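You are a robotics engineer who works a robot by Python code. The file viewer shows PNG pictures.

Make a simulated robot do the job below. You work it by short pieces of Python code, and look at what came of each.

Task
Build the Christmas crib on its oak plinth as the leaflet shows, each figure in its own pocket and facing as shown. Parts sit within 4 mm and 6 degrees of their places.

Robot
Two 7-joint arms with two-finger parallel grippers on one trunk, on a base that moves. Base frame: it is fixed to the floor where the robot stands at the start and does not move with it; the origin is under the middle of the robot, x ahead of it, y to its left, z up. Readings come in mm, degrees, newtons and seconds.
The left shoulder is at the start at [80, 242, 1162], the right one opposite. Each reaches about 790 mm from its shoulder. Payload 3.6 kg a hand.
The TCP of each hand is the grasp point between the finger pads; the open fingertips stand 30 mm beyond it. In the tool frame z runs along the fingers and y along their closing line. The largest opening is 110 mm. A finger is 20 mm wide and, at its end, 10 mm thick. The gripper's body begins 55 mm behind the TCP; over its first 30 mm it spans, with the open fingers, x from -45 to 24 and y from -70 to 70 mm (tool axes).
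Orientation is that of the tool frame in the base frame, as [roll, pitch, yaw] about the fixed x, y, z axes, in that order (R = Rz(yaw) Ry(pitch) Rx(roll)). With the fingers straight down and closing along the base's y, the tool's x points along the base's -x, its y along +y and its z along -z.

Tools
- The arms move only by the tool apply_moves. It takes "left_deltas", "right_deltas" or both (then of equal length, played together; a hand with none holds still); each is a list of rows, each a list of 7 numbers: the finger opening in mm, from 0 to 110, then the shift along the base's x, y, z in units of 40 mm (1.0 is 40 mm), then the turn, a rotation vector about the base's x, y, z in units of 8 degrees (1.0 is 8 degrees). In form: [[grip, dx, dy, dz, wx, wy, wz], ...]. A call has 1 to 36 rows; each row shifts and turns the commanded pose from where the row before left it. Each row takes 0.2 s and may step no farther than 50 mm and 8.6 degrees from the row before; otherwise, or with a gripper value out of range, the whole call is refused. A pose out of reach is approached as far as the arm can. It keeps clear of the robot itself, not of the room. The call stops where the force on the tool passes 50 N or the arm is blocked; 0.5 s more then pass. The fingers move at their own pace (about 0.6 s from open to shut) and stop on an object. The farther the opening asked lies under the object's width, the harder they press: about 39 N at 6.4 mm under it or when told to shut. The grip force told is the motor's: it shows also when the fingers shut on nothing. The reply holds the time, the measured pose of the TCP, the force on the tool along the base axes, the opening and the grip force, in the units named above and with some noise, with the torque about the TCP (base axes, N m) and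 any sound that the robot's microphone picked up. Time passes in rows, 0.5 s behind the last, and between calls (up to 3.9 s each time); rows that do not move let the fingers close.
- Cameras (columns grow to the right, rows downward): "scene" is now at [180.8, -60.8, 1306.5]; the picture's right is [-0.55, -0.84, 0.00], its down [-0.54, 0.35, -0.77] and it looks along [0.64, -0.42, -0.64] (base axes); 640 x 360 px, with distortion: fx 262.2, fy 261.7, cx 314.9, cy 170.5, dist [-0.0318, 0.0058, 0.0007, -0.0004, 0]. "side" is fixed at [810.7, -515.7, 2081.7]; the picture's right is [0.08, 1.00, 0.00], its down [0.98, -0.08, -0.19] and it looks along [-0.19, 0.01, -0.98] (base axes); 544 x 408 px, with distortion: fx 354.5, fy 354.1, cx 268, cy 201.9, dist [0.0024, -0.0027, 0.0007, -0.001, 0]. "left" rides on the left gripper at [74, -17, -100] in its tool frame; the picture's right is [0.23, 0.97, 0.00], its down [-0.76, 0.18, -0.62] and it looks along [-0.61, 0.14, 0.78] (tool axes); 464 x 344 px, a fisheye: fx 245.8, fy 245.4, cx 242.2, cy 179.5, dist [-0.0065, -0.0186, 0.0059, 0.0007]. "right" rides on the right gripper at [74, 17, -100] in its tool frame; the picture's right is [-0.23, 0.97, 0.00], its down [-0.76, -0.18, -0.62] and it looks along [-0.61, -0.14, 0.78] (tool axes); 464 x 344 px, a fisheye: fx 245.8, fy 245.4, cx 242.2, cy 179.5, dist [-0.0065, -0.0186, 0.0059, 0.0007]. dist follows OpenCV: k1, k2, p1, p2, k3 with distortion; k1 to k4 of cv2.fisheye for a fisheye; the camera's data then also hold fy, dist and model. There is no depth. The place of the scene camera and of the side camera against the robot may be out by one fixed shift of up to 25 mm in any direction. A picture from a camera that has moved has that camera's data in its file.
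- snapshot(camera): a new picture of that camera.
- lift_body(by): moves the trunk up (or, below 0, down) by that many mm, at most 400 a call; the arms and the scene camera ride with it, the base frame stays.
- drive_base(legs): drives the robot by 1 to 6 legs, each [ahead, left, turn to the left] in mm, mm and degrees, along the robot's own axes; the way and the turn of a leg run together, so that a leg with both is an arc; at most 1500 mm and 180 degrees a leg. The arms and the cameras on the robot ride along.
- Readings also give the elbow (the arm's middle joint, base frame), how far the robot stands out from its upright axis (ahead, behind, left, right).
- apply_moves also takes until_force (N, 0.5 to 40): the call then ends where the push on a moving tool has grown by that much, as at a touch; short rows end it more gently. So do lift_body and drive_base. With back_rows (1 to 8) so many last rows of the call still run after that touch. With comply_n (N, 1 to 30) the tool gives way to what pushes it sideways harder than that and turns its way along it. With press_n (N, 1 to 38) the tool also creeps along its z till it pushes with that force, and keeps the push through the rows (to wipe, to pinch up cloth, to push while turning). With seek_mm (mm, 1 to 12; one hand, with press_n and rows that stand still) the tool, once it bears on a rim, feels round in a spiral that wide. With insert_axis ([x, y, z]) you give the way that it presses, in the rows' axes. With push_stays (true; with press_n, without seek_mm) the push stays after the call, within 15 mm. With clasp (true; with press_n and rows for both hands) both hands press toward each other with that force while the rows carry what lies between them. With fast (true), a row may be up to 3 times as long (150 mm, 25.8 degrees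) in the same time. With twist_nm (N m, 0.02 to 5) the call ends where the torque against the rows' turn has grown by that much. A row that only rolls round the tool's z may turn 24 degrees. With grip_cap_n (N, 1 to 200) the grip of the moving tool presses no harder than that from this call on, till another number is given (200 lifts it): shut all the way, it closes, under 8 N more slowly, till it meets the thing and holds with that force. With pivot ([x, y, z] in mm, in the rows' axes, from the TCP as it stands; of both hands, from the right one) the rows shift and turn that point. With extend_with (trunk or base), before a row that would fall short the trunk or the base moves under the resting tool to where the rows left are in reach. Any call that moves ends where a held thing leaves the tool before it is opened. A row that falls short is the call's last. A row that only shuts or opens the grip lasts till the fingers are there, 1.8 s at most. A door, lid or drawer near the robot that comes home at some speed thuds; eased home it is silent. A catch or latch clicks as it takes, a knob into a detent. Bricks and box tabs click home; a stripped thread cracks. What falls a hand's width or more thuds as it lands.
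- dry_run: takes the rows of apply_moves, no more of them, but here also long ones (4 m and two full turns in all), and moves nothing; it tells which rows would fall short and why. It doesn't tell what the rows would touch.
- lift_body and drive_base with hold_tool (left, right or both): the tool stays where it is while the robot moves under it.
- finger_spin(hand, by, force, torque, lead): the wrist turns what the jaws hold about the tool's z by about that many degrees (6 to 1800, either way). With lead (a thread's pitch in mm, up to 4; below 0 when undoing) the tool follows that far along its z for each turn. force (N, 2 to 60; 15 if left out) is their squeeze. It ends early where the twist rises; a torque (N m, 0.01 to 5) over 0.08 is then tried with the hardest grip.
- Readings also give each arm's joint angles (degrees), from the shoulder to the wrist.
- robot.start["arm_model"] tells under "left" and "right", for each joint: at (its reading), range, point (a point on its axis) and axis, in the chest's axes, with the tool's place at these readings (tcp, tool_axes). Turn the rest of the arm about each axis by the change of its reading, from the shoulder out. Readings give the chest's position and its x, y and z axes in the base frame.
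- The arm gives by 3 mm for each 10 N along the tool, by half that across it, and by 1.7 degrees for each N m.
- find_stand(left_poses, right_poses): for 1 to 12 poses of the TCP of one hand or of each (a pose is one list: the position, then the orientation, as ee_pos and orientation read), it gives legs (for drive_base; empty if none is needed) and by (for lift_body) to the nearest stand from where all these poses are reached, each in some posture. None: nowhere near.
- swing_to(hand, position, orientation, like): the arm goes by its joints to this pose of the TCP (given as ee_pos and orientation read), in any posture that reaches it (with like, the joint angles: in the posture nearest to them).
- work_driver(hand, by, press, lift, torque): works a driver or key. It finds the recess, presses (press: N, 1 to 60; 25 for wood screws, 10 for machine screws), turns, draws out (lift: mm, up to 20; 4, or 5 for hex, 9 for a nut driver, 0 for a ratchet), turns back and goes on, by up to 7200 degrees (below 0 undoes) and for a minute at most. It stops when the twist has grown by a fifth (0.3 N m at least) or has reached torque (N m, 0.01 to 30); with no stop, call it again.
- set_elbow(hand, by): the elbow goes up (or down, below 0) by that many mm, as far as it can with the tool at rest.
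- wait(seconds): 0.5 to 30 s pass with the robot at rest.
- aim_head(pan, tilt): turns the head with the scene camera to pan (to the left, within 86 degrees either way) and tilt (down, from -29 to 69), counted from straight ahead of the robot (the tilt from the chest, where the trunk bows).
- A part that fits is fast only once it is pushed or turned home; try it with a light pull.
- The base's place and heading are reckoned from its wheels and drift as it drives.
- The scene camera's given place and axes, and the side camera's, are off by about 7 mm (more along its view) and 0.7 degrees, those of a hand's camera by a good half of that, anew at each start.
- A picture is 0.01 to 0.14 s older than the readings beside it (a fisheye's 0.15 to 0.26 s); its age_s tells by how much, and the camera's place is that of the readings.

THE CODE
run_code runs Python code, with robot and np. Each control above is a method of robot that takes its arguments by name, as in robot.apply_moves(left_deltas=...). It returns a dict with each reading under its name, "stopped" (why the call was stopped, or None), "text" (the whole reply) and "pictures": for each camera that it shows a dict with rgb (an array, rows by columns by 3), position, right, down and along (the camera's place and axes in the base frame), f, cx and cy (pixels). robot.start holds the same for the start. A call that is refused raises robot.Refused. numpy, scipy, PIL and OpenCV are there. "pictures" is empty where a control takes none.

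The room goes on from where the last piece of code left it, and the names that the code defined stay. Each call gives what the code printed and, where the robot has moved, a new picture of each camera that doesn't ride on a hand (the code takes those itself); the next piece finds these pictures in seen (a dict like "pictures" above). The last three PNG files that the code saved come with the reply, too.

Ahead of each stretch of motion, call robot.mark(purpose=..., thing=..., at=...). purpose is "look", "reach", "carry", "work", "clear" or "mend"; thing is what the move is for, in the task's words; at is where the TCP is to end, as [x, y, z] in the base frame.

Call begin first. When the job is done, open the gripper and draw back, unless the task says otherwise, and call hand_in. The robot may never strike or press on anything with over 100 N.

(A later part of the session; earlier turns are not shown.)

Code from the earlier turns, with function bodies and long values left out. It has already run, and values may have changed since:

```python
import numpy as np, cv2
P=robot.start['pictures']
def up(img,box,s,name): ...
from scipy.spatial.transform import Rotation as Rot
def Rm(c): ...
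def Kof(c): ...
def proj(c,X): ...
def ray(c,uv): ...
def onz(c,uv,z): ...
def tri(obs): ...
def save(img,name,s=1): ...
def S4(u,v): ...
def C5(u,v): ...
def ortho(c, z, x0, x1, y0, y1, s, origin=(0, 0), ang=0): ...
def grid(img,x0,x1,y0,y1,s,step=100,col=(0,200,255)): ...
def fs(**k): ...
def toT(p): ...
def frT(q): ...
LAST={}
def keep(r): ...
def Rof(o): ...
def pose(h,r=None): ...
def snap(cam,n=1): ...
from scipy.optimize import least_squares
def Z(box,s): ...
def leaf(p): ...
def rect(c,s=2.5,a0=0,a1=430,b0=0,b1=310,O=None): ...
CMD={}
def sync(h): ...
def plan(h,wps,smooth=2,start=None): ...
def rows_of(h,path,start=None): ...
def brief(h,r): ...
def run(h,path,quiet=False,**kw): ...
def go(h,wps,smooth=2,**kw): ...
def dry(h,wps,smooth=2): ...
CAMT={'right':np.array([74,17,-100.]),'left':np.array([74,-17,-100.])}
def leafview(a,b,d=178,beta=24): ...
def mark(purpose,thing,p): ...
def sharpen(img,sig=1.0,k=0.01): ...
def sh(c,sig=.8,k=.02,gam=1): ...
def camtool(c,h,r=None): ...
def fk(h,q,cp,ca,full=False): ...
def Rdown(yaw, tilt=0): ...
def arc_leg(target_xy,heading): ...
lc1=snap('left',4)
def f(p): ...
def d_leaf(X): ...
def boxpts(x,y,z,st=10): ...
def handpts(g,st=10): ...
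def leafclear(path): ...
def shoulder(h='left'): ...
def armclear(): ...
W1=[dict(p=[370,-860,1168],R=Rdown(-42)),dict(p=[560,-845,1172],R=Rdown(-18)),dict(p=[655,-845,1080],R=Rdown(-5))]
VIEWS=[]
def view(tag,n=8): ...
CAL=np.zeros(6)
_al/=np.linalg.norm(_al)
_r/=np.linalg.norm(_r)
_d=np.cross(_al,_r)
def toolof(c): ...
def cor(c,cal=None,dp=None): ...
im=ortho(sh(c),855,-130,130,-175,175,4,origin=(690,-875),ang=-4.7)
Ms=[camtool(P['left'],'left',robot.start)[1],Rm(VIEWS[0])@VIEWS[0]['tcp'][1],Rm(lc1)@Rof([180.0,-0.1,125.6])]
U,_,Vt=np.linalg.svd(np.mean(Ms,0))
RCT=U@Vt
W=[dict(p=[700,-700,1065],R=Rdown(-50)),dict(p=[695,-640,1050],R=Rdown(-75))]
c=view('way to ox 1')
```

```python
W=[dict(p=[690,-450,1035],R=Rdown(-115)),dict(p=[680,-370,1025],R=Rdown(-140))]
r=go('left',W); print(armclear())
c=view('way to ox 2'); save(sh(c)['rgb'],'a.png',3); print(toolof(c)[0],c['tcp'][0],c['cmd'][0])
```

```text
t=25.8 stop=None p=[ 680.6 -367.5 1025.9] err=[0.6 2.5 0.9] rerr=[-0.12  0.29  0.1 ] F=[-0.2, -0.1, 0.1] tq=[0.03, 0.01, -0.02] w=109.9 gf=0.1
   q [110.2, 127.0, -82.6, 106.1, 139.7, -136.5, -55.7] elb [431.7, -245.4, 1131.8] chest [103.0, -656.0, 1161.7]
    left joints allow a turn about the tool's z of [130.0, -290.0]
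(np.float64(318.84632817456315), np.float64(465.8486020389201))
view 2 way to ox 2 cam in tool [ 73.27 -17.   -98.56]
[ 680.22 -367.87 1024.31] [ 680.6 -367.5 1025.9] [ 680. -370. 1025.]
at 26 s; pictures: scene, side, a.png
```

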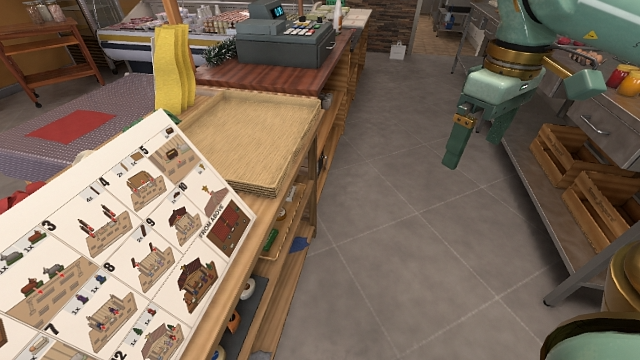

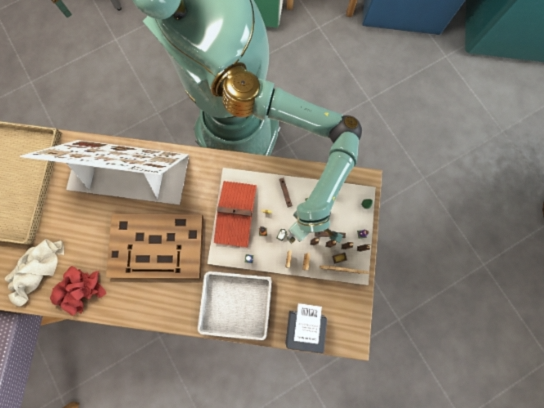

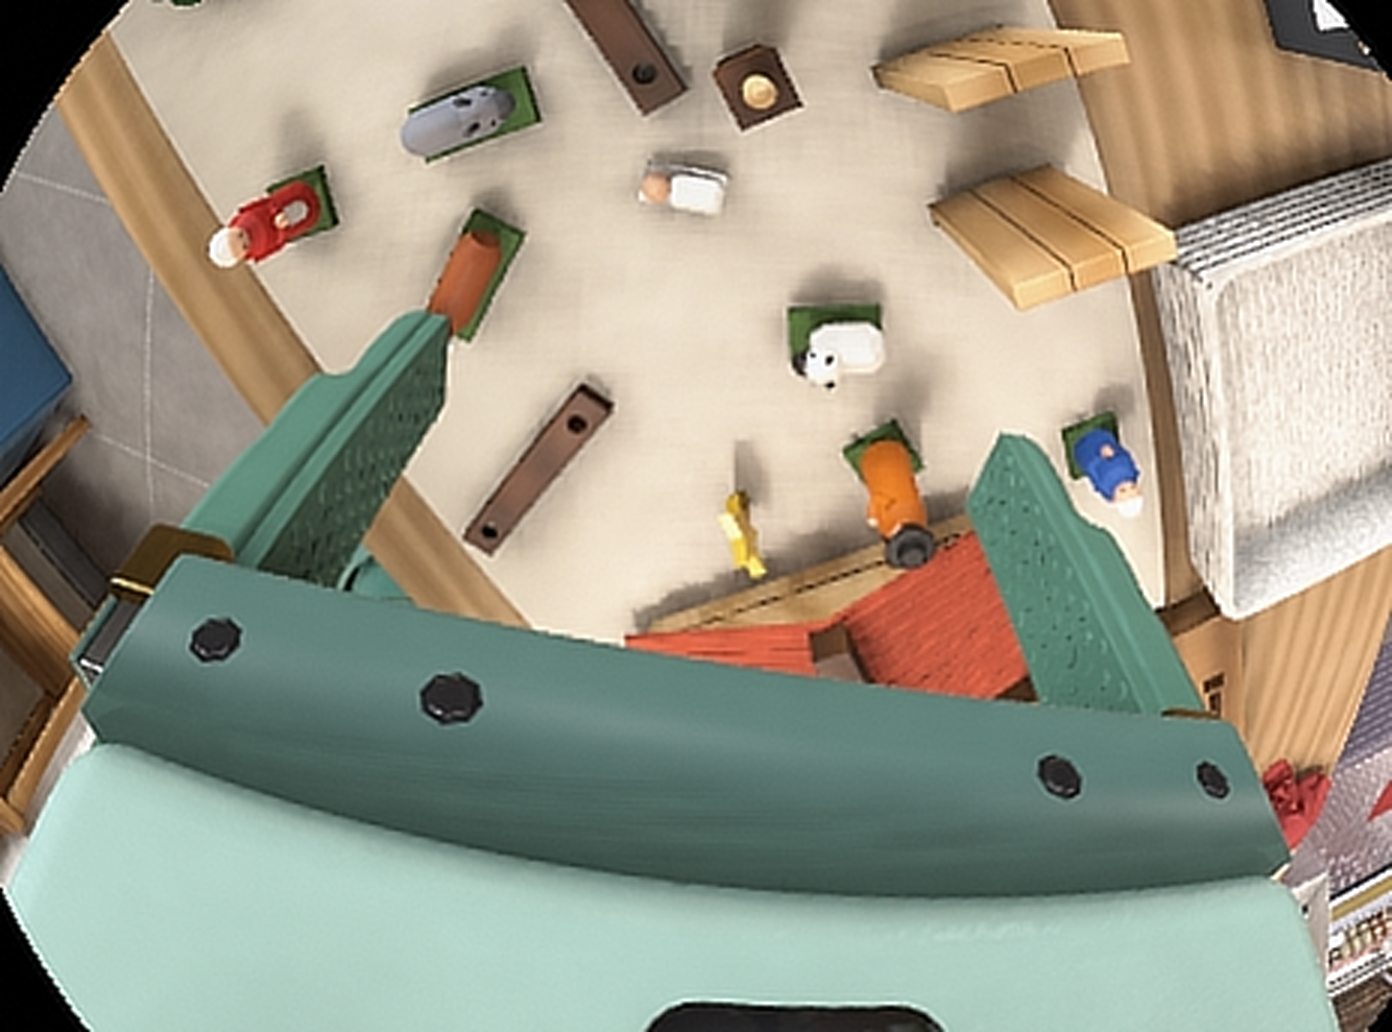

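```python
def toolcam(cal=None):
    cal=CAL if cal is None else cal
    c={k:VIEWS[0][k] for k in('f','fy','cx','cy','dist','model')}
    M=RCT@Rot.from_rotvec(np.radians(cal[3:6])).as_matrix().T
    c['position']=CAMT['left']+cal[:3]; c['right'],c['down'],c['along']=M; return c
def crop(c,box,s,segs=(),pts=(),rot=False,ticks=10,cam=None,sharp=True,gam=1):
    x0,y0,x1,y1=[int(round(b)) for b in box]; x0=max(x0,0);y0=max(y0,0)
    img=(sh(c,gam=gam) if sharp else c)['rgb'][y0:y1,x0:x1]
    im=np.ascontiguousarray(cv2.resize(img,None,fx=s,fy=s,interpolation=cv2.INTER_CUBIC))
    cam=cam or c
    def T(q): return (q-[x0,y0]+.5)*s-.5
    for sg in segs:
        a,b=np.array(sg[0],float),np.array(sg[1],float); col=sg[2] if len(sg)>2 else (0,255,255)
        q=T(proj(cam,a+(b-a)*np.linspace(0,1,12)[:,None]))
        cv2.polylines(im,[np.round(q*16).astype(np.int32)],False,col,1,cv2.LINE_AA,4)
    for p_ in pts:
        q=T(proj(cam,p_)[0] if len(p_)==3 else np.array(p_,float)); cv2.circle(im,tuple(np.round(q*16).astype(int).tolist()),40,(255,0,255),-1,cv2.LINE_AA,4)
    if ticks:
        for x in range(-(-x0//ticks)*ticks,x1,ticks):
            u=int((x-x0+.5)*s-.5); cv2.line(im,(u,0),(u,8),(255,255,0),1); cv2.putText(im,str(x),(u-12,20),0,.4,(255,255,0),1)
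        for y in range(-(-y0//ticks)*ticks,y1,ticks):
            v=int((y-y0+.5)*s-.5); cv2.line(im,(0,v),(8,v),(255,255,0),1); cv2.putText(im,str(y),(10,v+4),0,.4,(255,255,0),1)
    return im
def boxsegs(x,y,z,F=lambda p:p,col=(0,255,255)):
    S=[]
    for a in x:
        for b in y: S.append((F(np.array([a,b,z[0]])),F(np.array([a,b,z[1]])),col))
        for b in z: S.append((F(np.array([a,y[0],b])),F(np.array([a,y[1],b])),col))
    for a in y:
        for b in z: S.append((F(np.array([x[0],a,b])),F(np.array([x[1],a,b])),col))
    return S
def fingersegs(w): return boxsegs((-10,10),(w/2,w/2+10),(-20,30))+boxsegs((-10,10),(-w/2-10,-w/2),(-20,30))
def hcat(*ims):
    H=max(i.shape[0] for i in ims); return np.hstack([np.pad(i,((0,H-i.shape[0]),(0,4),(0,0))) for i in ims])
def vcat(*ims):
    W=max(i.shape[1] for i in ims); return np.vstack([np.pad(i,((0,4),(0,W-i.shape[1]),(0,0))) for i in ims])
tc=toolcam()
save(hcat(crop(VIEWS[0],(95,90,165,200),9,fingersegs(109.9),cam=tc),crop(VIEWS[2],(310,130,380,240),9,fingersegs(109.9),cam=tc)),'a.png')
save(hcat(crop(VIEWS[0],(95,90,165,200),9),crop(VIEWS[2],(310,130,380,240),9)),'b.png')
c=cor(VIEWS[2])
save(grid(ortho(sh(c),846,480,840,-600,-200,3),480,840,-600,-200,3,50),'c.png')
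```

```text
at 26 s; pictures: a.png, b.png, c.png
```

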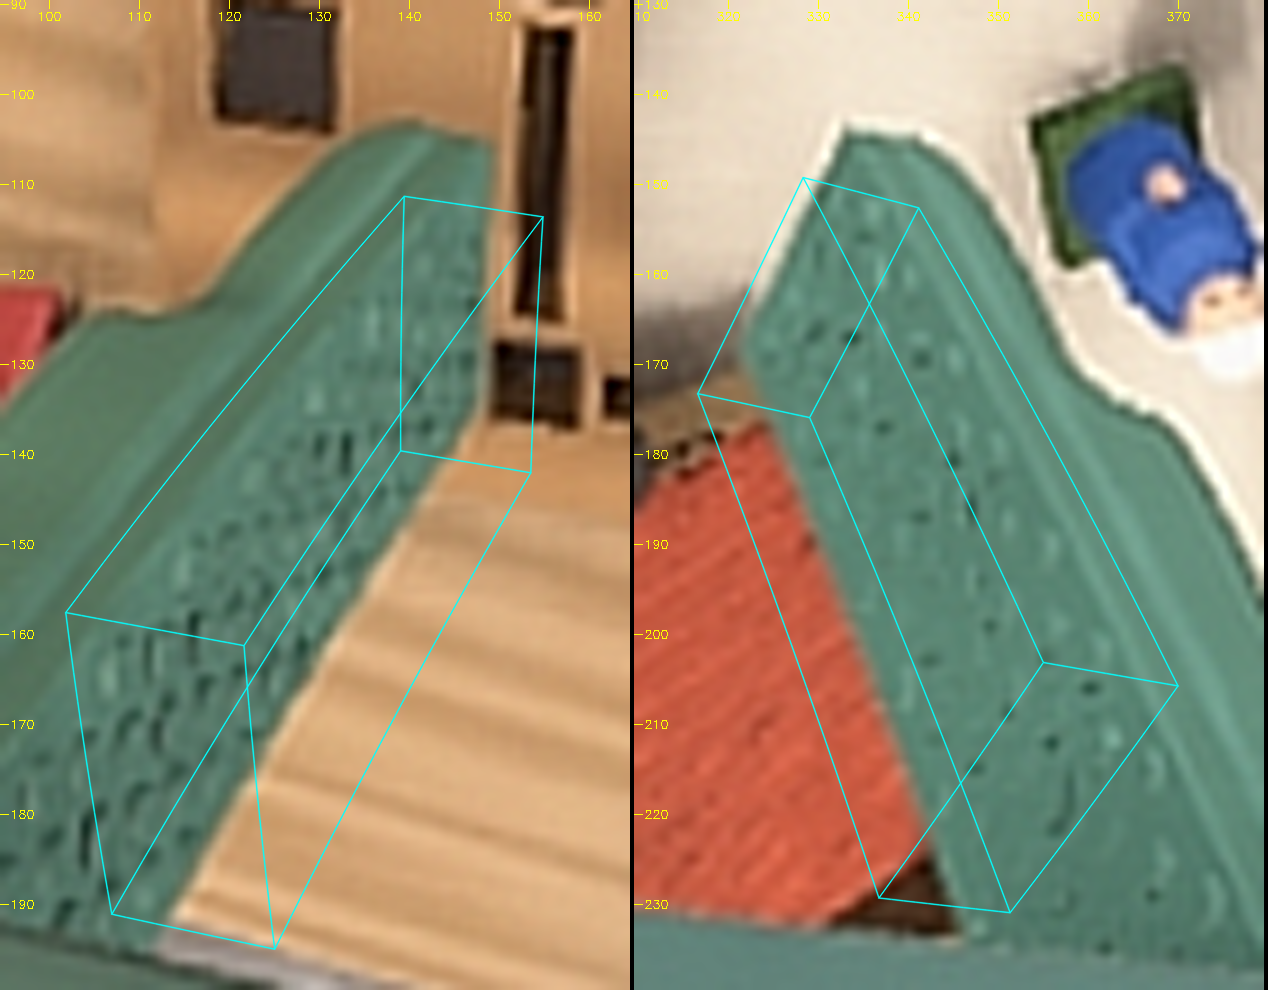

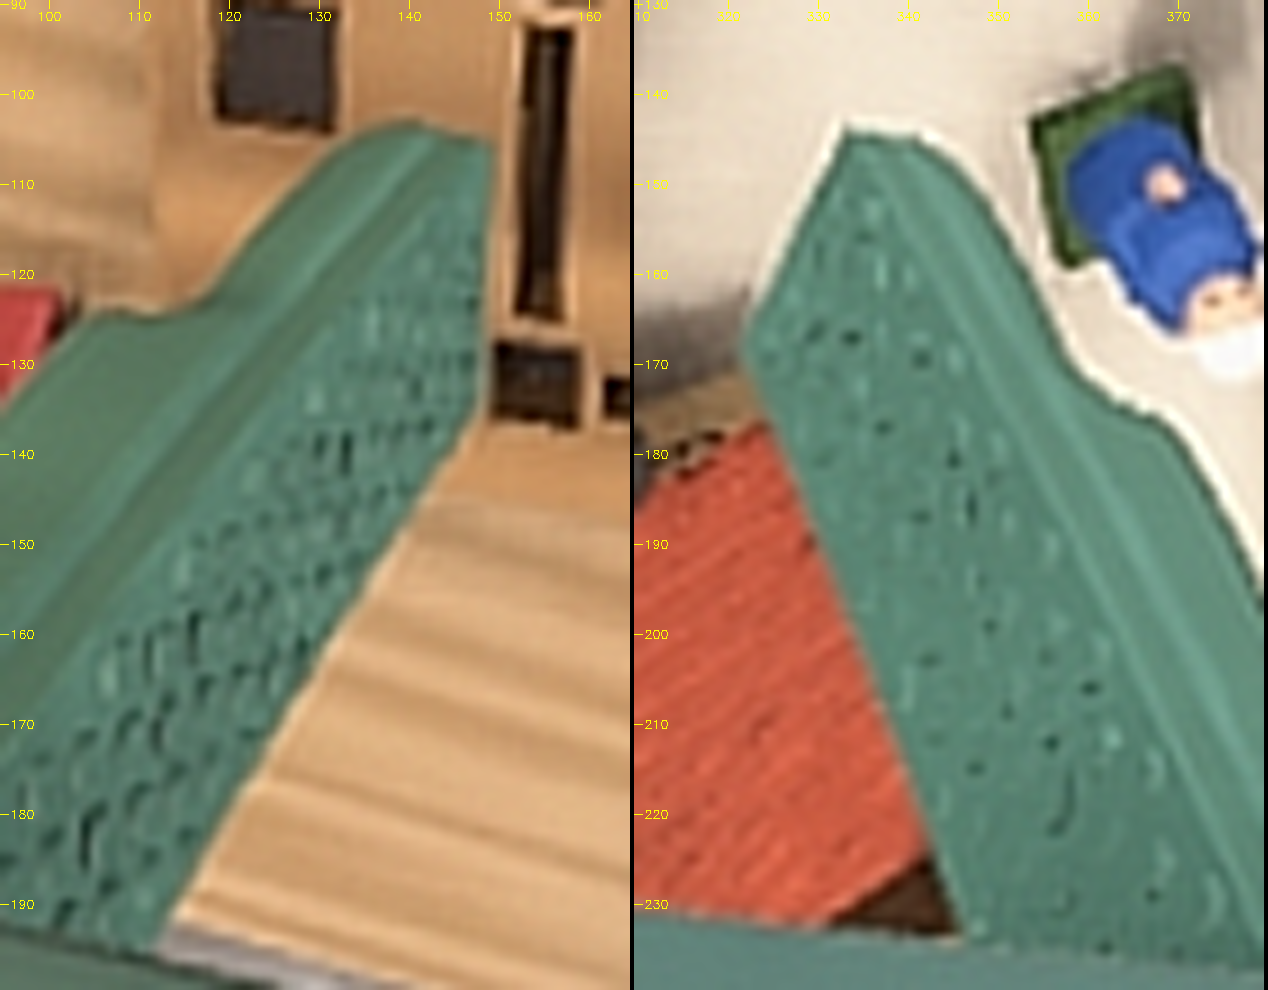

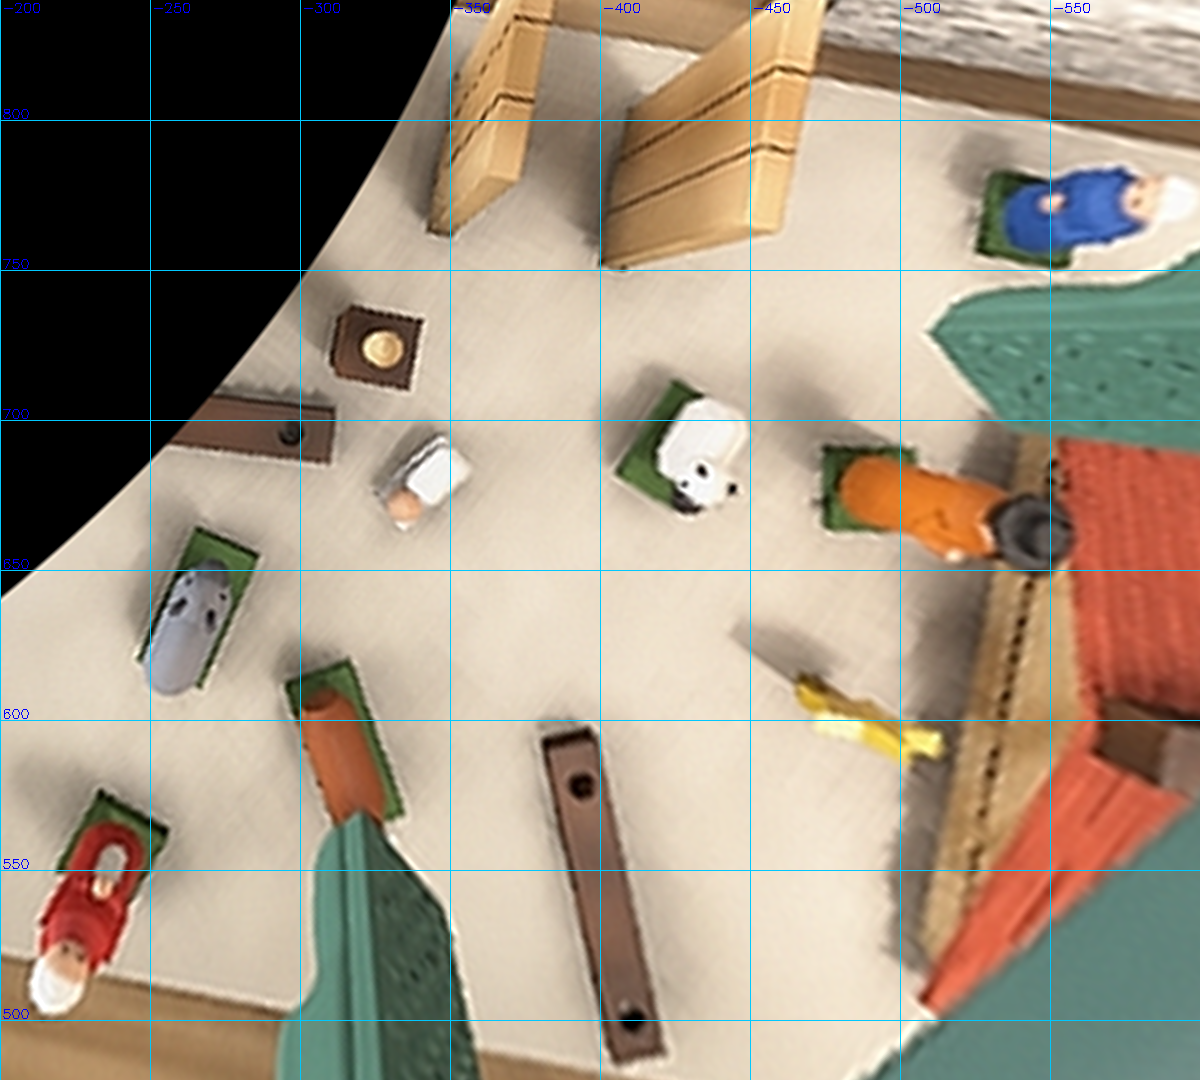

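```python
W=[dict(p=[600,-318,975],R=Rdown(-162),g=50),dict(p=[590,-314.5,940],g=44)]
dry('left',W+[dict(p=[590,-314.5,878])])
mark('reach','ox',[590,-314.5,880])
r=go('left',W); print(armclear())
c=view('over ox'); save(sh(c)['rgb'],'a.png',3); print(toolof(c)[0],c['tcp'][0],c['cmd'][0])
save(hcat(crop(c,(170,70,310,210),9,fingersegs(c['w']),cam=toolcam())),'b.png')
```

```text
8 rows every row is in reach
t=29.0 stop=None p=[ 589.9 -313.3  939.8] err=[-0.1  1.2 -0.2] rerr=[-0.16  0.16  0.4 ] F=[0.4, 0.4, -0.1] tq=[-0.02, 0.03, -0.03] w=43.8 gf=0.1
   q [54.5, 144.5, -95.8, 119.1, 126.4, -52.9, -130.1] elb [381.1, -273.1, 1328.5] chest [102.9, -656.3, 1162.1]
    left joints allow a turn about the tool's z of [50.0, -340.0]
(np.float64(318.89806723177895), np.float64(477.18292023809926))
view 3 over ox cam in tool [  73.98  -16.09 -101.29]
[ 590.22 -313.83  940.92] [ 589.9 -313.3  939.8] [ 590.  -314.5  940. ]
at 29 s; pictures: scene, side, a.png, b.png
```

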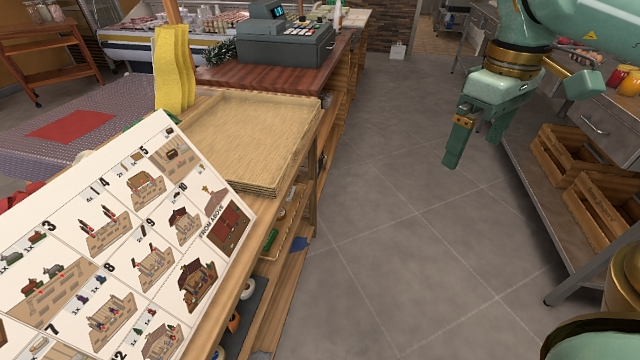

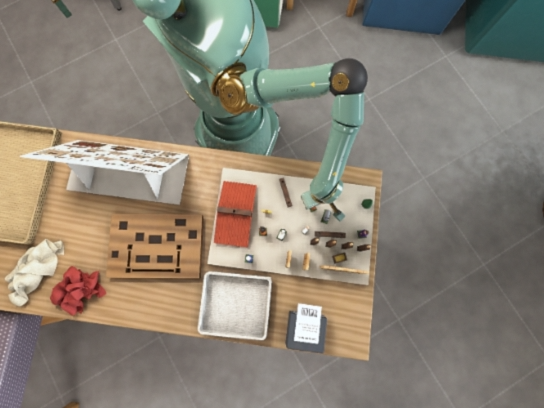

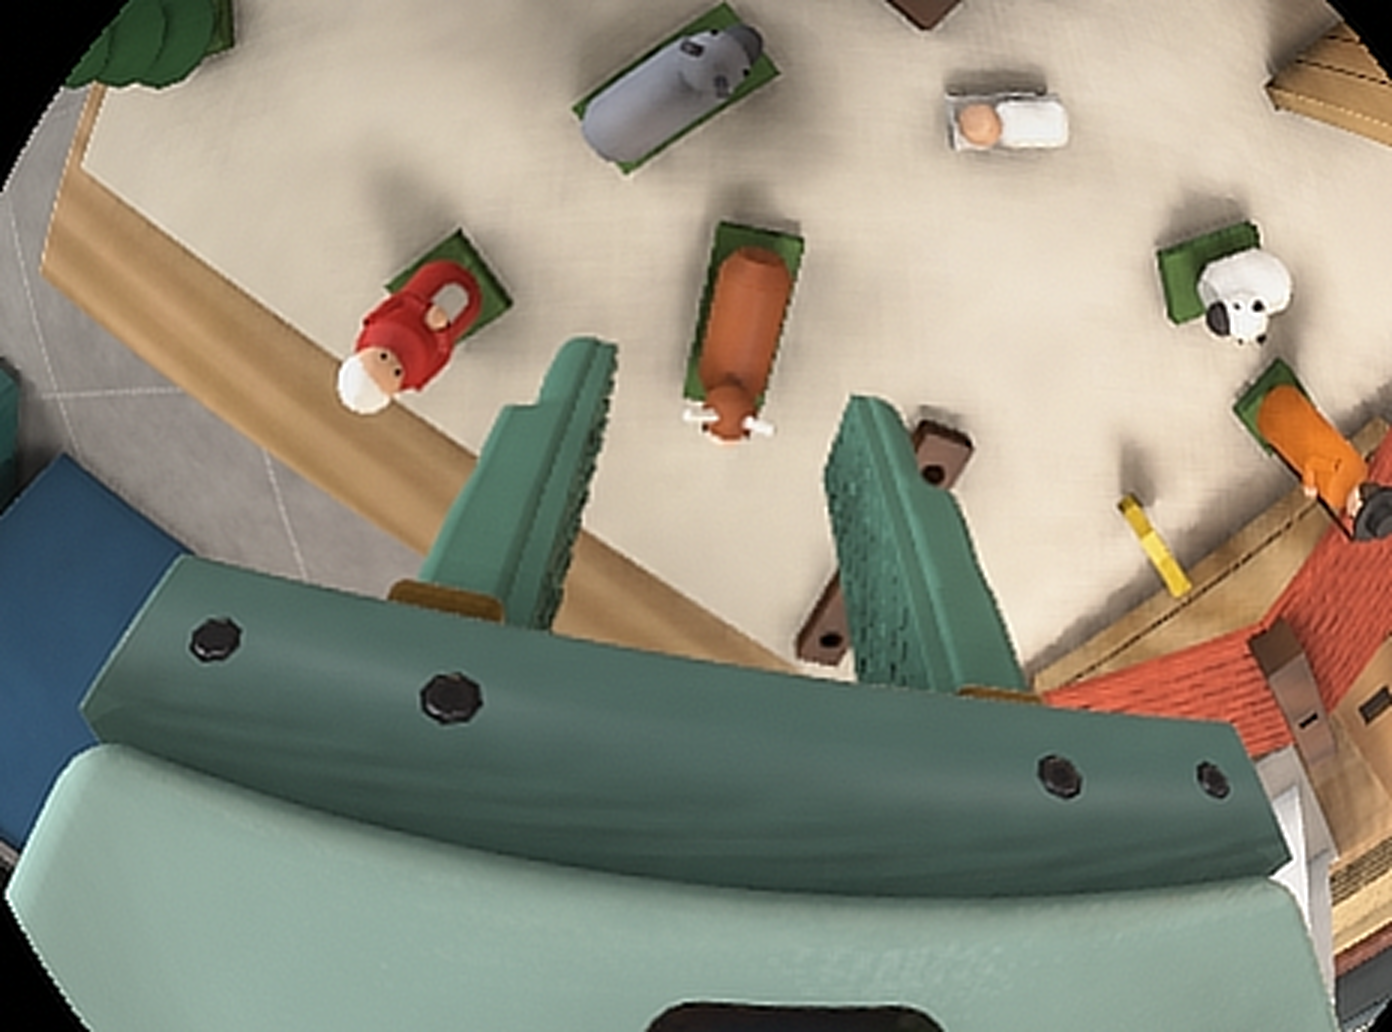

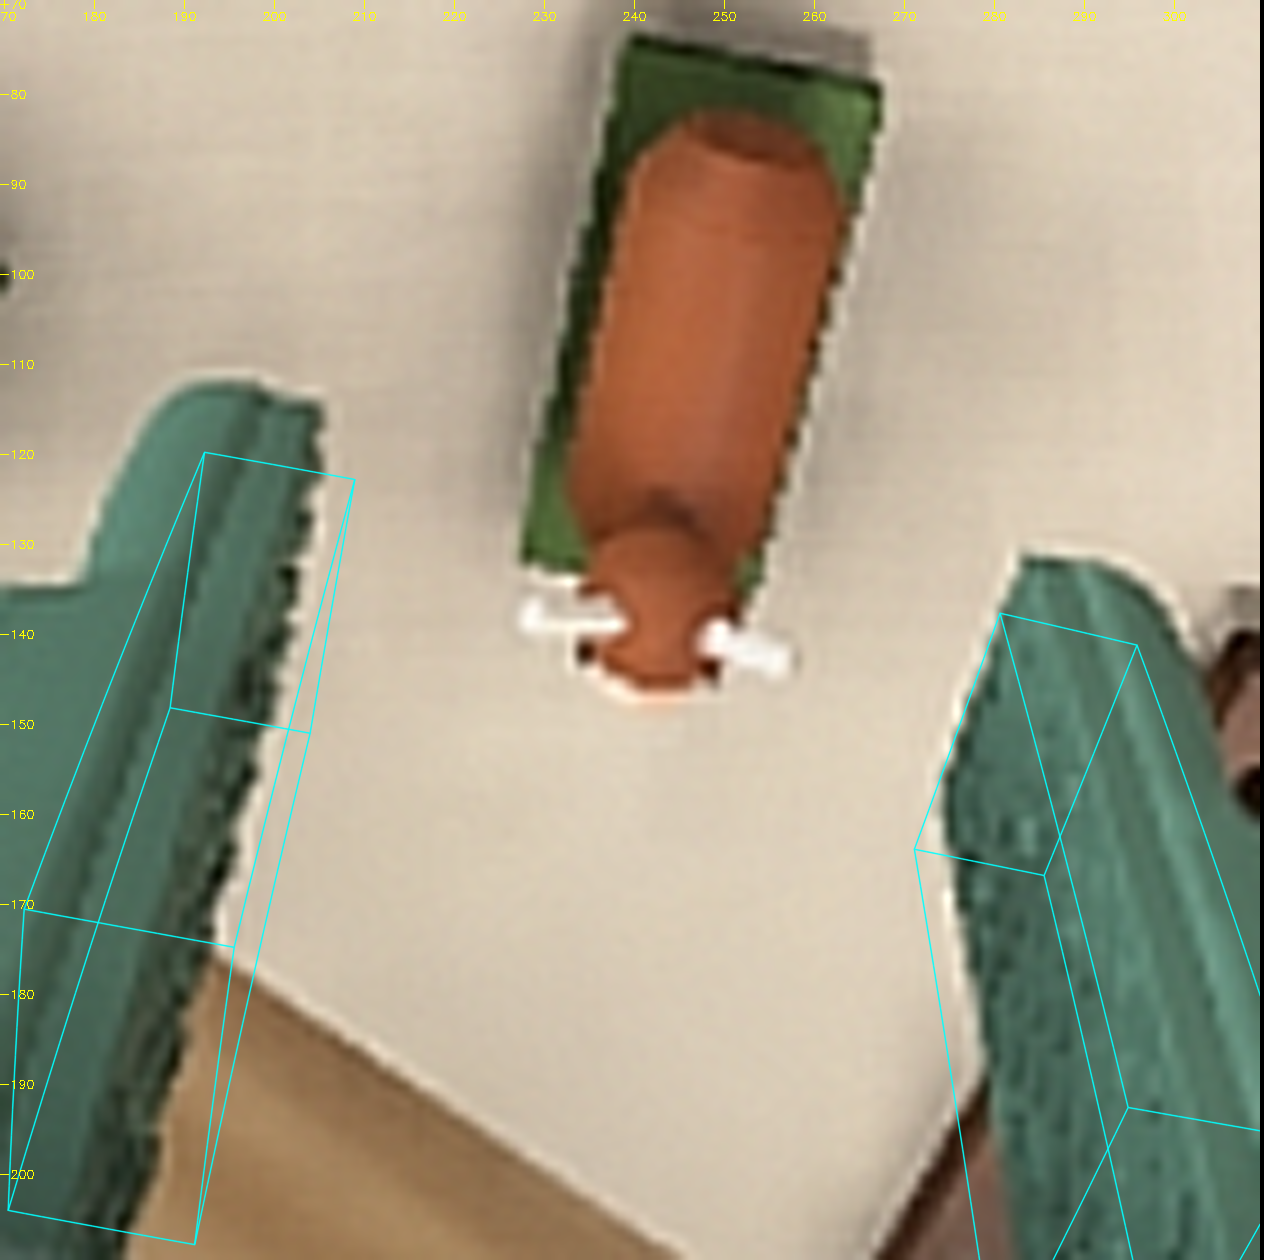

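```python
from scipy.ndimage import map_coordinates, gaussian_filter1d
def rot2(a): a=np.radians(a); return np.array([[np.cos(a),-np.sin(a),0],[np.sin(a),np.cos(a),0],[0,0,1.]])
def samp(img,q): return np.stack([map_coordinates(img[...,i].astype(np.float32),[q[...,1],q[...,0]],order=3,mode='nearest') for i in range(3)],-1)
def handmask(c):
    # pixels hidden by the hand itself or outside the lens circle
    if 'hm' in c: return c['hm']
    m=np.zeros(c['rgb'].shape[:2],np.uint8); tc=toolcam(np.zeros(6)); w=c['w']
    for s in(-1,1):
        for bx in [((-12,14),(s*(w/2+.3),s*(w/2+15)),(-55,31)),((-12,15),(s*(w/2+.3),s*(w/2+22)),(-55,6))]:
            q=proj(tc,boxpts(*bx,st=6)); cv2.fillConvexPoly(m,cv2.convexHull(np.round(q).astype(np.int32)),1)
    cv2.fillPoly(m,[np.array([[0,200],[30,176],[60,168],[72,170],[74,186],[130,190],[170,196],[176,204],[245,218],[315,228],[320,226],[346,228],[410,236],[463,270],[463,343],[0,343]])],1)
    yy,xx=np.mgrid[:344,:464]; m[np.hypot(xx-242.2,yy-179.5)>259]=1; m[:2]=1; m[:,:2]=1; m[:,-2:]=1
    c['hm']=cv2.dilate(m,np.ones((3,3),np.uint8)).astype(bool); return c['hm']
def meas(c,A,B,inside,test=None,rng=3.,trim=1.6,step=1.,off=2.2,ming=6,chan=None):
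    """edge points of segment A-B in view c; 'inside' is a 3D point on the inner side"""
    q=proj(c,[A,B]); Lp=np.linalg.norm(q[1]-q[0])
    if Lp<2*trim+1 or Lp>900: return np.zeros((0,2))
    t=np.arange(trim,Lp-trim+1e-6,step)/Lp; X=A+(B-A)*t[:,None]
    q=proj(c,X); d=proj(c,X+(B-A)*1e-3)-q; d/=np.linalg.norm(d,axis=1,keepdims=True); n=np.c_[-d[:,1],d[:,0]]
    mid=(A+B)/2
    if (proj(c,mid+(inside-mid)*.02)[0]-proj(c,mid)[0])@n[len(n)//2]>0: n=-n   # n points outward
    H,W=c['rgb'].shape[:2]
    ok=(q[:,0]>3)&(q[:,0]<W-4)&(q[:,1]>3)&(q[:,1]<H-4)
    if 'w' in c:
        hm=handmask(c); qi=np.clip(np.round(q).astype(int),0,[W-1,H-1]); ok&=~hm[qi[:,1],qi[:,0]]
    q,n,d=q[ok],n[ok],d[ok]
    if not len(q): return np.zeros((0,2))
    s=np.arange(-rng-3,rng+3.01,.25)
    pr=np.mean([samp(c['rgb'],q[:,None]+n[:,None]*s[None,:,None]+d[:,None]*k) for k in(-.7,0,.7)],0)
    g=gaussian_filter1d(pr,2.,axis=1,order=1)*4
    gm=np.linalg.norm(g,axis=2) if chan is None else g@np.array(chan,float)
    gm2=gm*np.exp(-.5*(s/(1.5*rng))**2); gm2[:,np.abs(s)>rng]=-1
    i=gm2.argmax(1); out=[]; k=int(round(off/.25))
    for j,ii in enumerate(i):
        a,b,cc=gm[j,ii-1:ii+2]
        if b<ming or abs(s[ii])>=rng-.1: continue
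        if test and not test(pr[j,ii-k],pr[j,ii+k]): continue
        de=np.clip(.5*(a-cc)/(a-2*b+cc-1e-9),-1,1) if a-2*b+cc<0 else 0
        out.append(q[j]+n[j]*(s[ii]+.25*de))
    return np.array(out).reshape(-1,2)
def camrays(c,q):
    d=dict(c); d['right'],d['down'],d['along']=np.eye(3); return ray(d,q)
def eres(c,A,B,rays):
    n=np.cross(A-c['position'],B-c['position']); n=Rm(c)@n/np.linalg.norm(n); return rays@n*c['f']
FACES=[(0,-1),(0,1),(1,-1),(1,1),(2,-1),(2,1)]
def boxedges():
    E=[]
    for i,(a,sa) in enumerate(FACES):
        for (b,sb) in FACES[i+1:]:
            if a==b: continue
            k=3-a-b; p=np.zeros(3); p[a]=sa; p[b]=sb; p0=p.copy(); p1=p.copy(); p0[k]=-1; p1[k]=1
            E.append(((a,sa),(b,sb),p0,p1))
    return E
BE=boxedges()
def box_sil(cpos,ctr,R,half):
    l=R.T@(cpos-ctr); vis=lambda f:l[f[0]]*f[1]>half[f[0]]
    return [i for i,e in enumerate(BE) if vis(e[0])!=vis(e[1])]
def box_edge(i,ctr,R,half): return ctr+R@(BE[i][2]*half),ctr+R@(BE[i][3]*half)
def is_mat(o): return o.min()>85 and (o.max()-o.min())<.3*o.max()
def is_green(i): return i[1]>i[0]*1.05 and i[1]>i[2]*1.15 and i.max()<150
T_green=lambda i,o: is_green(i) and is_mat(o)
def is_oak(o): return o[0]>1.15*o[1] and o[1]>1.15*o[2] and o[0]>75
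T_pocket=lambda i,o: is_oak(o) and i.sum()<.72*o.sum() and not is_green(i)
T_brown=lambda i,o: is_mat(o) and i[0]>i[1]*1.05 and i.sum()<.75*o.sum()
RECT={'hBL':[79.5,80,16,16],'hFL':[1,79.5,16,16],'hBR':[80.5,-86.5,16,16],'hFR':[2,-87,16,16],'sB':[80,-3,9,141],'sL':[40.2,80,53,9],'sR':[41.3,-86.7,53,9],
'ox':[41.3,33.5,25.5,55],'donkey':[41.7,-40.7,25.5,48.5],'manger':[-25,-3.7,29,44.5],'mary':[-33,48.7,29,29],'joseph':[-32.3,-57.2,29,29],'shepherd':[-43.5,123.2,29,29],'sheep':[-84.2,78.7,25.5,39.5],'king':[-70.5,-116.7,29,29],'tree':[27,-135.5,23,23]}
RECT={k:np.array(v,float) for k,v in RECT.items()}
PL=np.array([690,-875,855,-4.7])
def plw(X,pl=None):
    pl=PL if pl is None else pl; return np.array(X,float)@rot2(pl[3]).T+pl[:3]
def rectpts(r,pl=None): return plw([[r[0]+a*r[2]/2,r[1]+b*r[3]/2,0] for a,b in((-1,-1),(1,-1),(1,1),(-1,1))],pl)
def plsegs(pl=None,names=None):
    S=[]
    for k,r in RECT.items():
        if names and k not in names: continue
        Q=rectpts(r,pl); S+=[(Q[i],Q[(i+1)%4]) for i in range(4)]
    return S
save(crop(cor(VIEWS[1]),(110,70,300,230),7,plsegs()),'a.png')
c=cor(VIEWS[3])
save(grid(ortho(sh(c),846,480,760,-560,-130,3),480,760,-560,-130,3,50),'b.png')
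im=VIEWS[3]['rgb'].copy(); im[handmask(VIEWS[3])]//=2; im2=VIEWS[0]['rgb'].copy(); im2[handmask(VIEWS[0])]//=2
save(hcat(im,im2),'c.png',1.5)
```

```text
at 29 s; pictures: a.png, b.png, c.png
```

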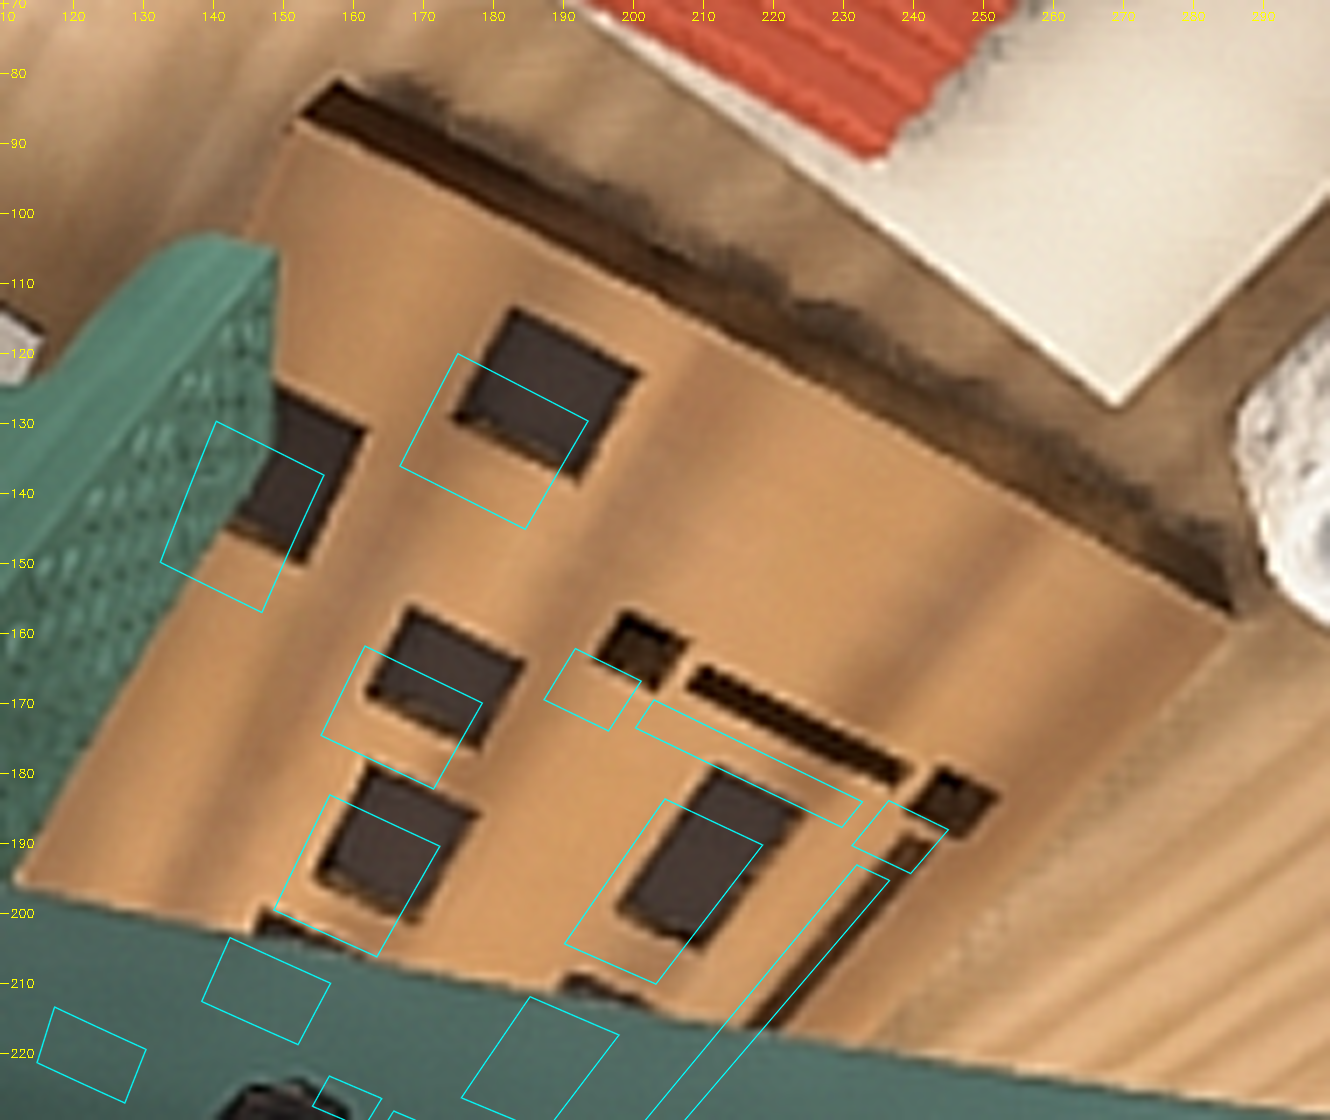

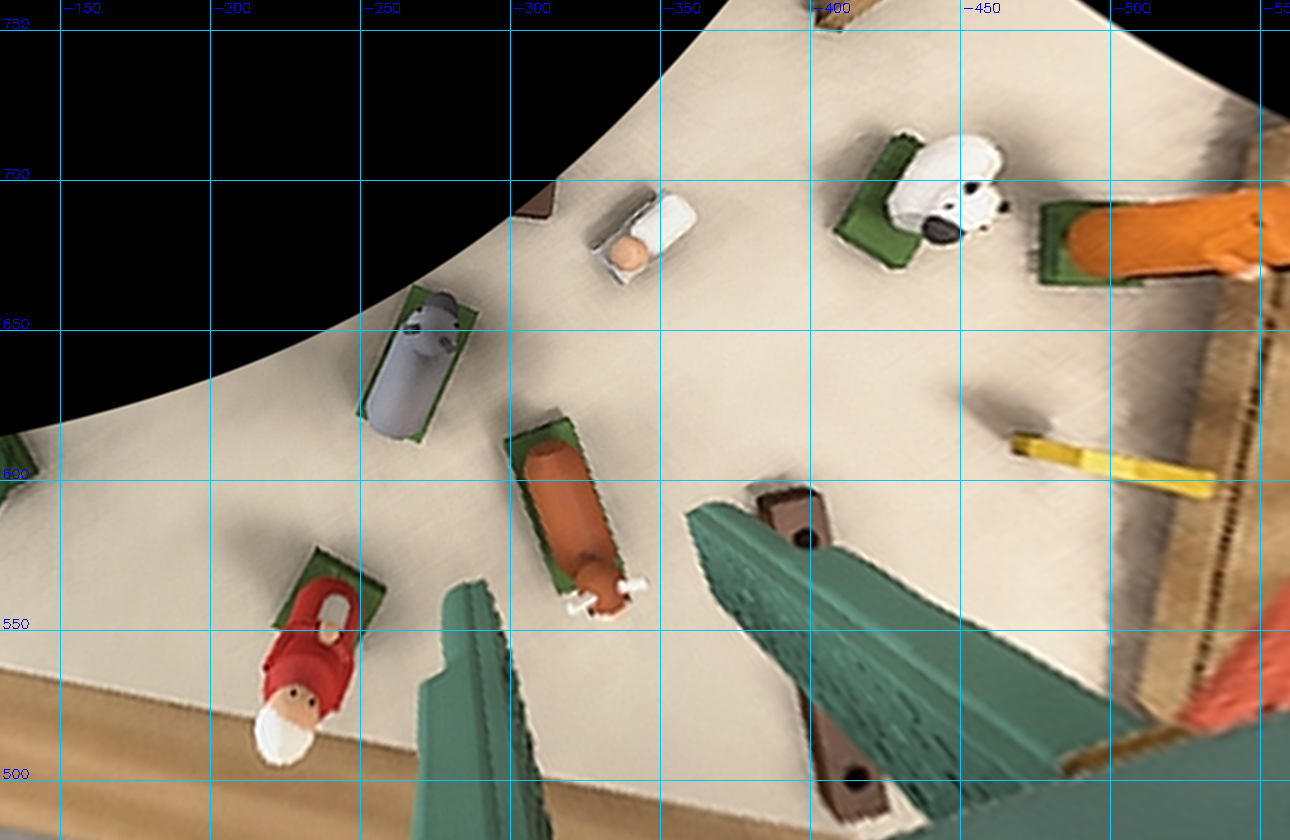

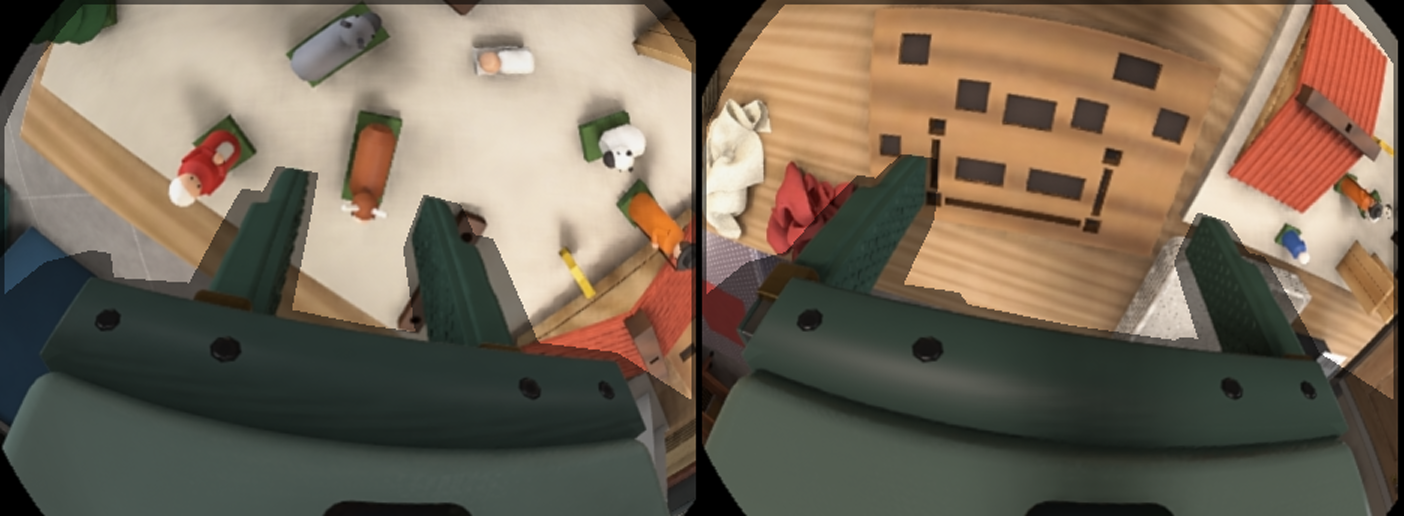

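```python
z3=Z((0,0),3); z7=Z((110,70),7)
PTS={}
for k,cs in {'shepherd':[(453,418),(578,484),(641,372),(514,307)],'mary':[(364,696),(480,749),(526,661),(411,605)],'ox':[(613,911),(700,951),(806,810),(716,764)]}.items():
    q0=proj(VIEWS[0],rectpts(RECT[k]))
    for i in range(4): PTS[f'pl_{k}{i}']={0:q0[i],1:z7(*cs[i])}
PTS['matFR']={0:z3(961,441),1:z7(1117,408)}
PTS['roofFR']={0:z3(1056,347),1:z7(877,163)}
PTS['roofFL']={0:z3(1198,426),1:z3(893,73)}
PTS['maryhead']={0:z3(1203,513),1:z3(1006,133),2:z3(1127,499)}
PTS['starhole']={0:z3(1294,255),1:z3(539,8),3:z3(1309,720)}
PTS['shephat']={0:z3(1346,425),2:z3(909,547)}
for k,(a,b) in {'d1':((524,66),(727,3)),'d2':((540,121),(779,71)),'o1':((478,208),(719,222)),'o2':((524,234),(804,238)),'k1':((322,167),(460,230)),'k2':((339,225),(513,301)),'s1':((788,308),(1157,255)),'s2':((879,305),(1251,221)),'p1':((893,419),(1279,360)),'p2':((843,453),(1233,409)),'bh1':((576,424),(933,473)),'bh2':((491,531),(830,639)),'baby':((655,188),(980,125)),'wall':((930,207),(1268,85))}.items():
    PTS[k]={2:z3(*a),3:z3(*b)}
FING=[(109.9,-1,0,(149.3,105.5)),(43.8,-1,0,(205.3,114.2)),(109.9,1,0,(333,143.6)),(43.8,1,0,(283,131)),(109.9,-1,1,(148,136)),(109.9,1,1,(321.5,168.3)),(43.8,1,1,(274.3,158))]
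names=list(PTS); X0=np.array([tri([(cor(VIEWS[v]),q) for v,q in PTS[k].items()])[0] for k in names])
def f(x):
    cal=x[:6]; fg=x[6:11]; dp=x[11:35].reshape(4,6); X=x[35:].reshape(-1,3)
    cs=[cor(VIEWS[i],cal,dp[i]) for i in range(4)]; r=[]
    for k,p in zip(names,X):
        for v,q in PTS[k].items(): r+=list((proj(cs[v],p)[0]-q)/.6)
    zp=X[:12,2]; r+=list((zp-zp.mean())/.2)
    tc=toolcam(cal)
    for w,s,j,q in FING: r+=list((proj(tc,[fg[1+2*j],s*(w/2+fg[0]),fg[2+2*j]])[0]-q)/.5)
    r+=list((fg-[1,10,30,-10,30])/[2,1.5,1.5,1.5,1.5])
    r+=list(cal/[4,4,4,.4,.4,.4]); r+=list((dp/[.7,.7,.7,.12,.12,.12]).ravel())
    return np.array(r)
s=least_squares(f,np.r_[np.zeros(6),1,10,30,-10,30,np.zeros(24),X0.ravel()],loss='soft_l1')
print('cal',s.x[:6],'fing',s.x[6:11]); print(s.x[11:35].reshape(4,6)); print('sd',np.sqrt(np.diag(np.linalg.inv(s.jac.T@s.jac)))[:11])
for k,p in zip(names,s.x[35:].reshape(-1,3)): print(k,p,[np.round(proj(cor(VIEWS[v],s.x[:6],s.x[11+6*v:17+6*v]),p)[0]-q,1).tolist() for v,q in PTS[k].items()])
```

```text
cal [-5.69  1.76  3.53  0.03 -0.23  0.06] fing [ 1.08 10.03 30.15 -9.34 29.44]
[[ 0.06  0.15 -0.01  0.03  0.01 -0.01]
 [-0.4  -0.1   0.11 -0.04  0.04  0.04]
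 [ 0.34 -0.37  0.24 -0.04 -0.01  0.01]
 [-0.02  0.3  -0.37  0.05 -0.01  0.  ]]
sd [1.16 0.61 1.46 0.21 0.25 0.15 0.35 0.85 1.14 0.9  1.17]
pl_shepherd0 [ 649.93 -758.35  844.19] [[0.1, 0.1], [-0.1, 0.1]]
pl_shepherd1 [ 679.34 -760.97  844.2 ] [[0.0, -0.1], [0.1, 0.0]]
pl_shepherd2 [ 681.36 -731.49  844.21] [[0.0, -0.3], [0.3, 0.1]]
pl_shepherd3 [ 652.47 -729.24  844.21] [[-0.2, 0.1], [-0.0, -0.2]]
pl_mary0 [ 654.22 -835.31  844.2 ] [[0.1, 0.0], [-0.0, 0.1]]
pl_mary1 [ 683.9  -837.56  844.18] [[0.2, 0.1], [-0.2, 0.3]]
pl_mary2 [ 685.76 -808.25  844.2 ] [[0.1, -0.3], [0.3, 0.2]]
pl_mary3 [ 656.7  -805.85  844.2 ] [[-0.0, 0.0], [0.0, -0.0]]
pl_ox0 [ 729.95 -870.43  844.19] [[0.1, 0.3], [-0.4, 0.1]]
pl_ox1 [ 755.39 -872.69  844.2 ] [[0.1, -0.1], [0.1, 0.2]]
pl_ox2 [ 759.43 -817.05  844.22] [[-0.2, -0.5], [0.5, -0.1]]
pl_ox3 [ 734.37 -814.62  844.2 ] [[-0.1, 0.1], [-0.1, -0.2]]
matFR [ 770.63 -698.12  835.52] [[-0.0, 0.1], [-0.1, -0.1]]
roofFR [ 700.96 -669.95  849.32] [[-0.3, 1.2], [-0.4, -0.4]]
roofFL [ 723.95 -554.48  847.45] [[0.3, -0.4], [0.2, 0.2]]
maryhead [ 762.74 -551.89  883.57] [[-0.2, 0.2], [-0.1, -0.3], [0.2, 0.0]]
starhole [ 602.56 -590.6   904.25] [[-0.1, 0.8], [-0.2, 0.1], [-0.5, -0.0]]
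shephat [ 673.18 -496.38  905.48] [[0.6, -0.6], [0.4, -0.1]]
d1 [ 659.88 -271.34  839.49] [[0.1, 0.3], [-0.1, -0.2]]
d2 [ 650.78 -292.14  841.47] [[-0.0, -0.0], [0.0, 0.0]]
o1 [ 605.95 -301.62  835.11] [[0.0, 0.3], [-0.1, -0.2]]
o2 [ 615.68 -322.39  842.36] [[-0.0, 0.2], [-0.0, -0.1]]
k1 [ 570.26 -238.25  838.7 ] [[-0.1, -0.2], [0.1, 0.1]]
k2 [ 556.63 -261.49  837.51] [[-0.0, -0.5], [0.1, 0.3]]
s1 [ 677.17 -413.12  839.53] [[-0.1, 0.8], [-0.0, -0.5]]
s2 [ 709.32 -431.06  842.77] [[-0.0, 0.0], [-0.0, -0.0]]
p1 [ 686.2  -482.23  841.19] [[-0.1, 0.5], [0.0, -0.4]]
p2 [ 659.38 -484.35  838.75] [[0.2, -0.7], [-0.0, 0.5]]
bh1 [ 576.8  -398.1   847.76] [[0.1, -0.3], [-0.0, 0.2]]
bh2 [ 496.08 -417.44  843.18] [[-0.3, 0.4], [0.1, -0.3]]
baby [ 668.8  -339.95  850.86] [[-0.0, -0.0], [0.0, 0.0]]
wall [ 748.74 -408.02  838.53] [[0.0, -0.2], [0.0, 0.2]]
at 29 s; pictures: none, as the robot has not moved
```

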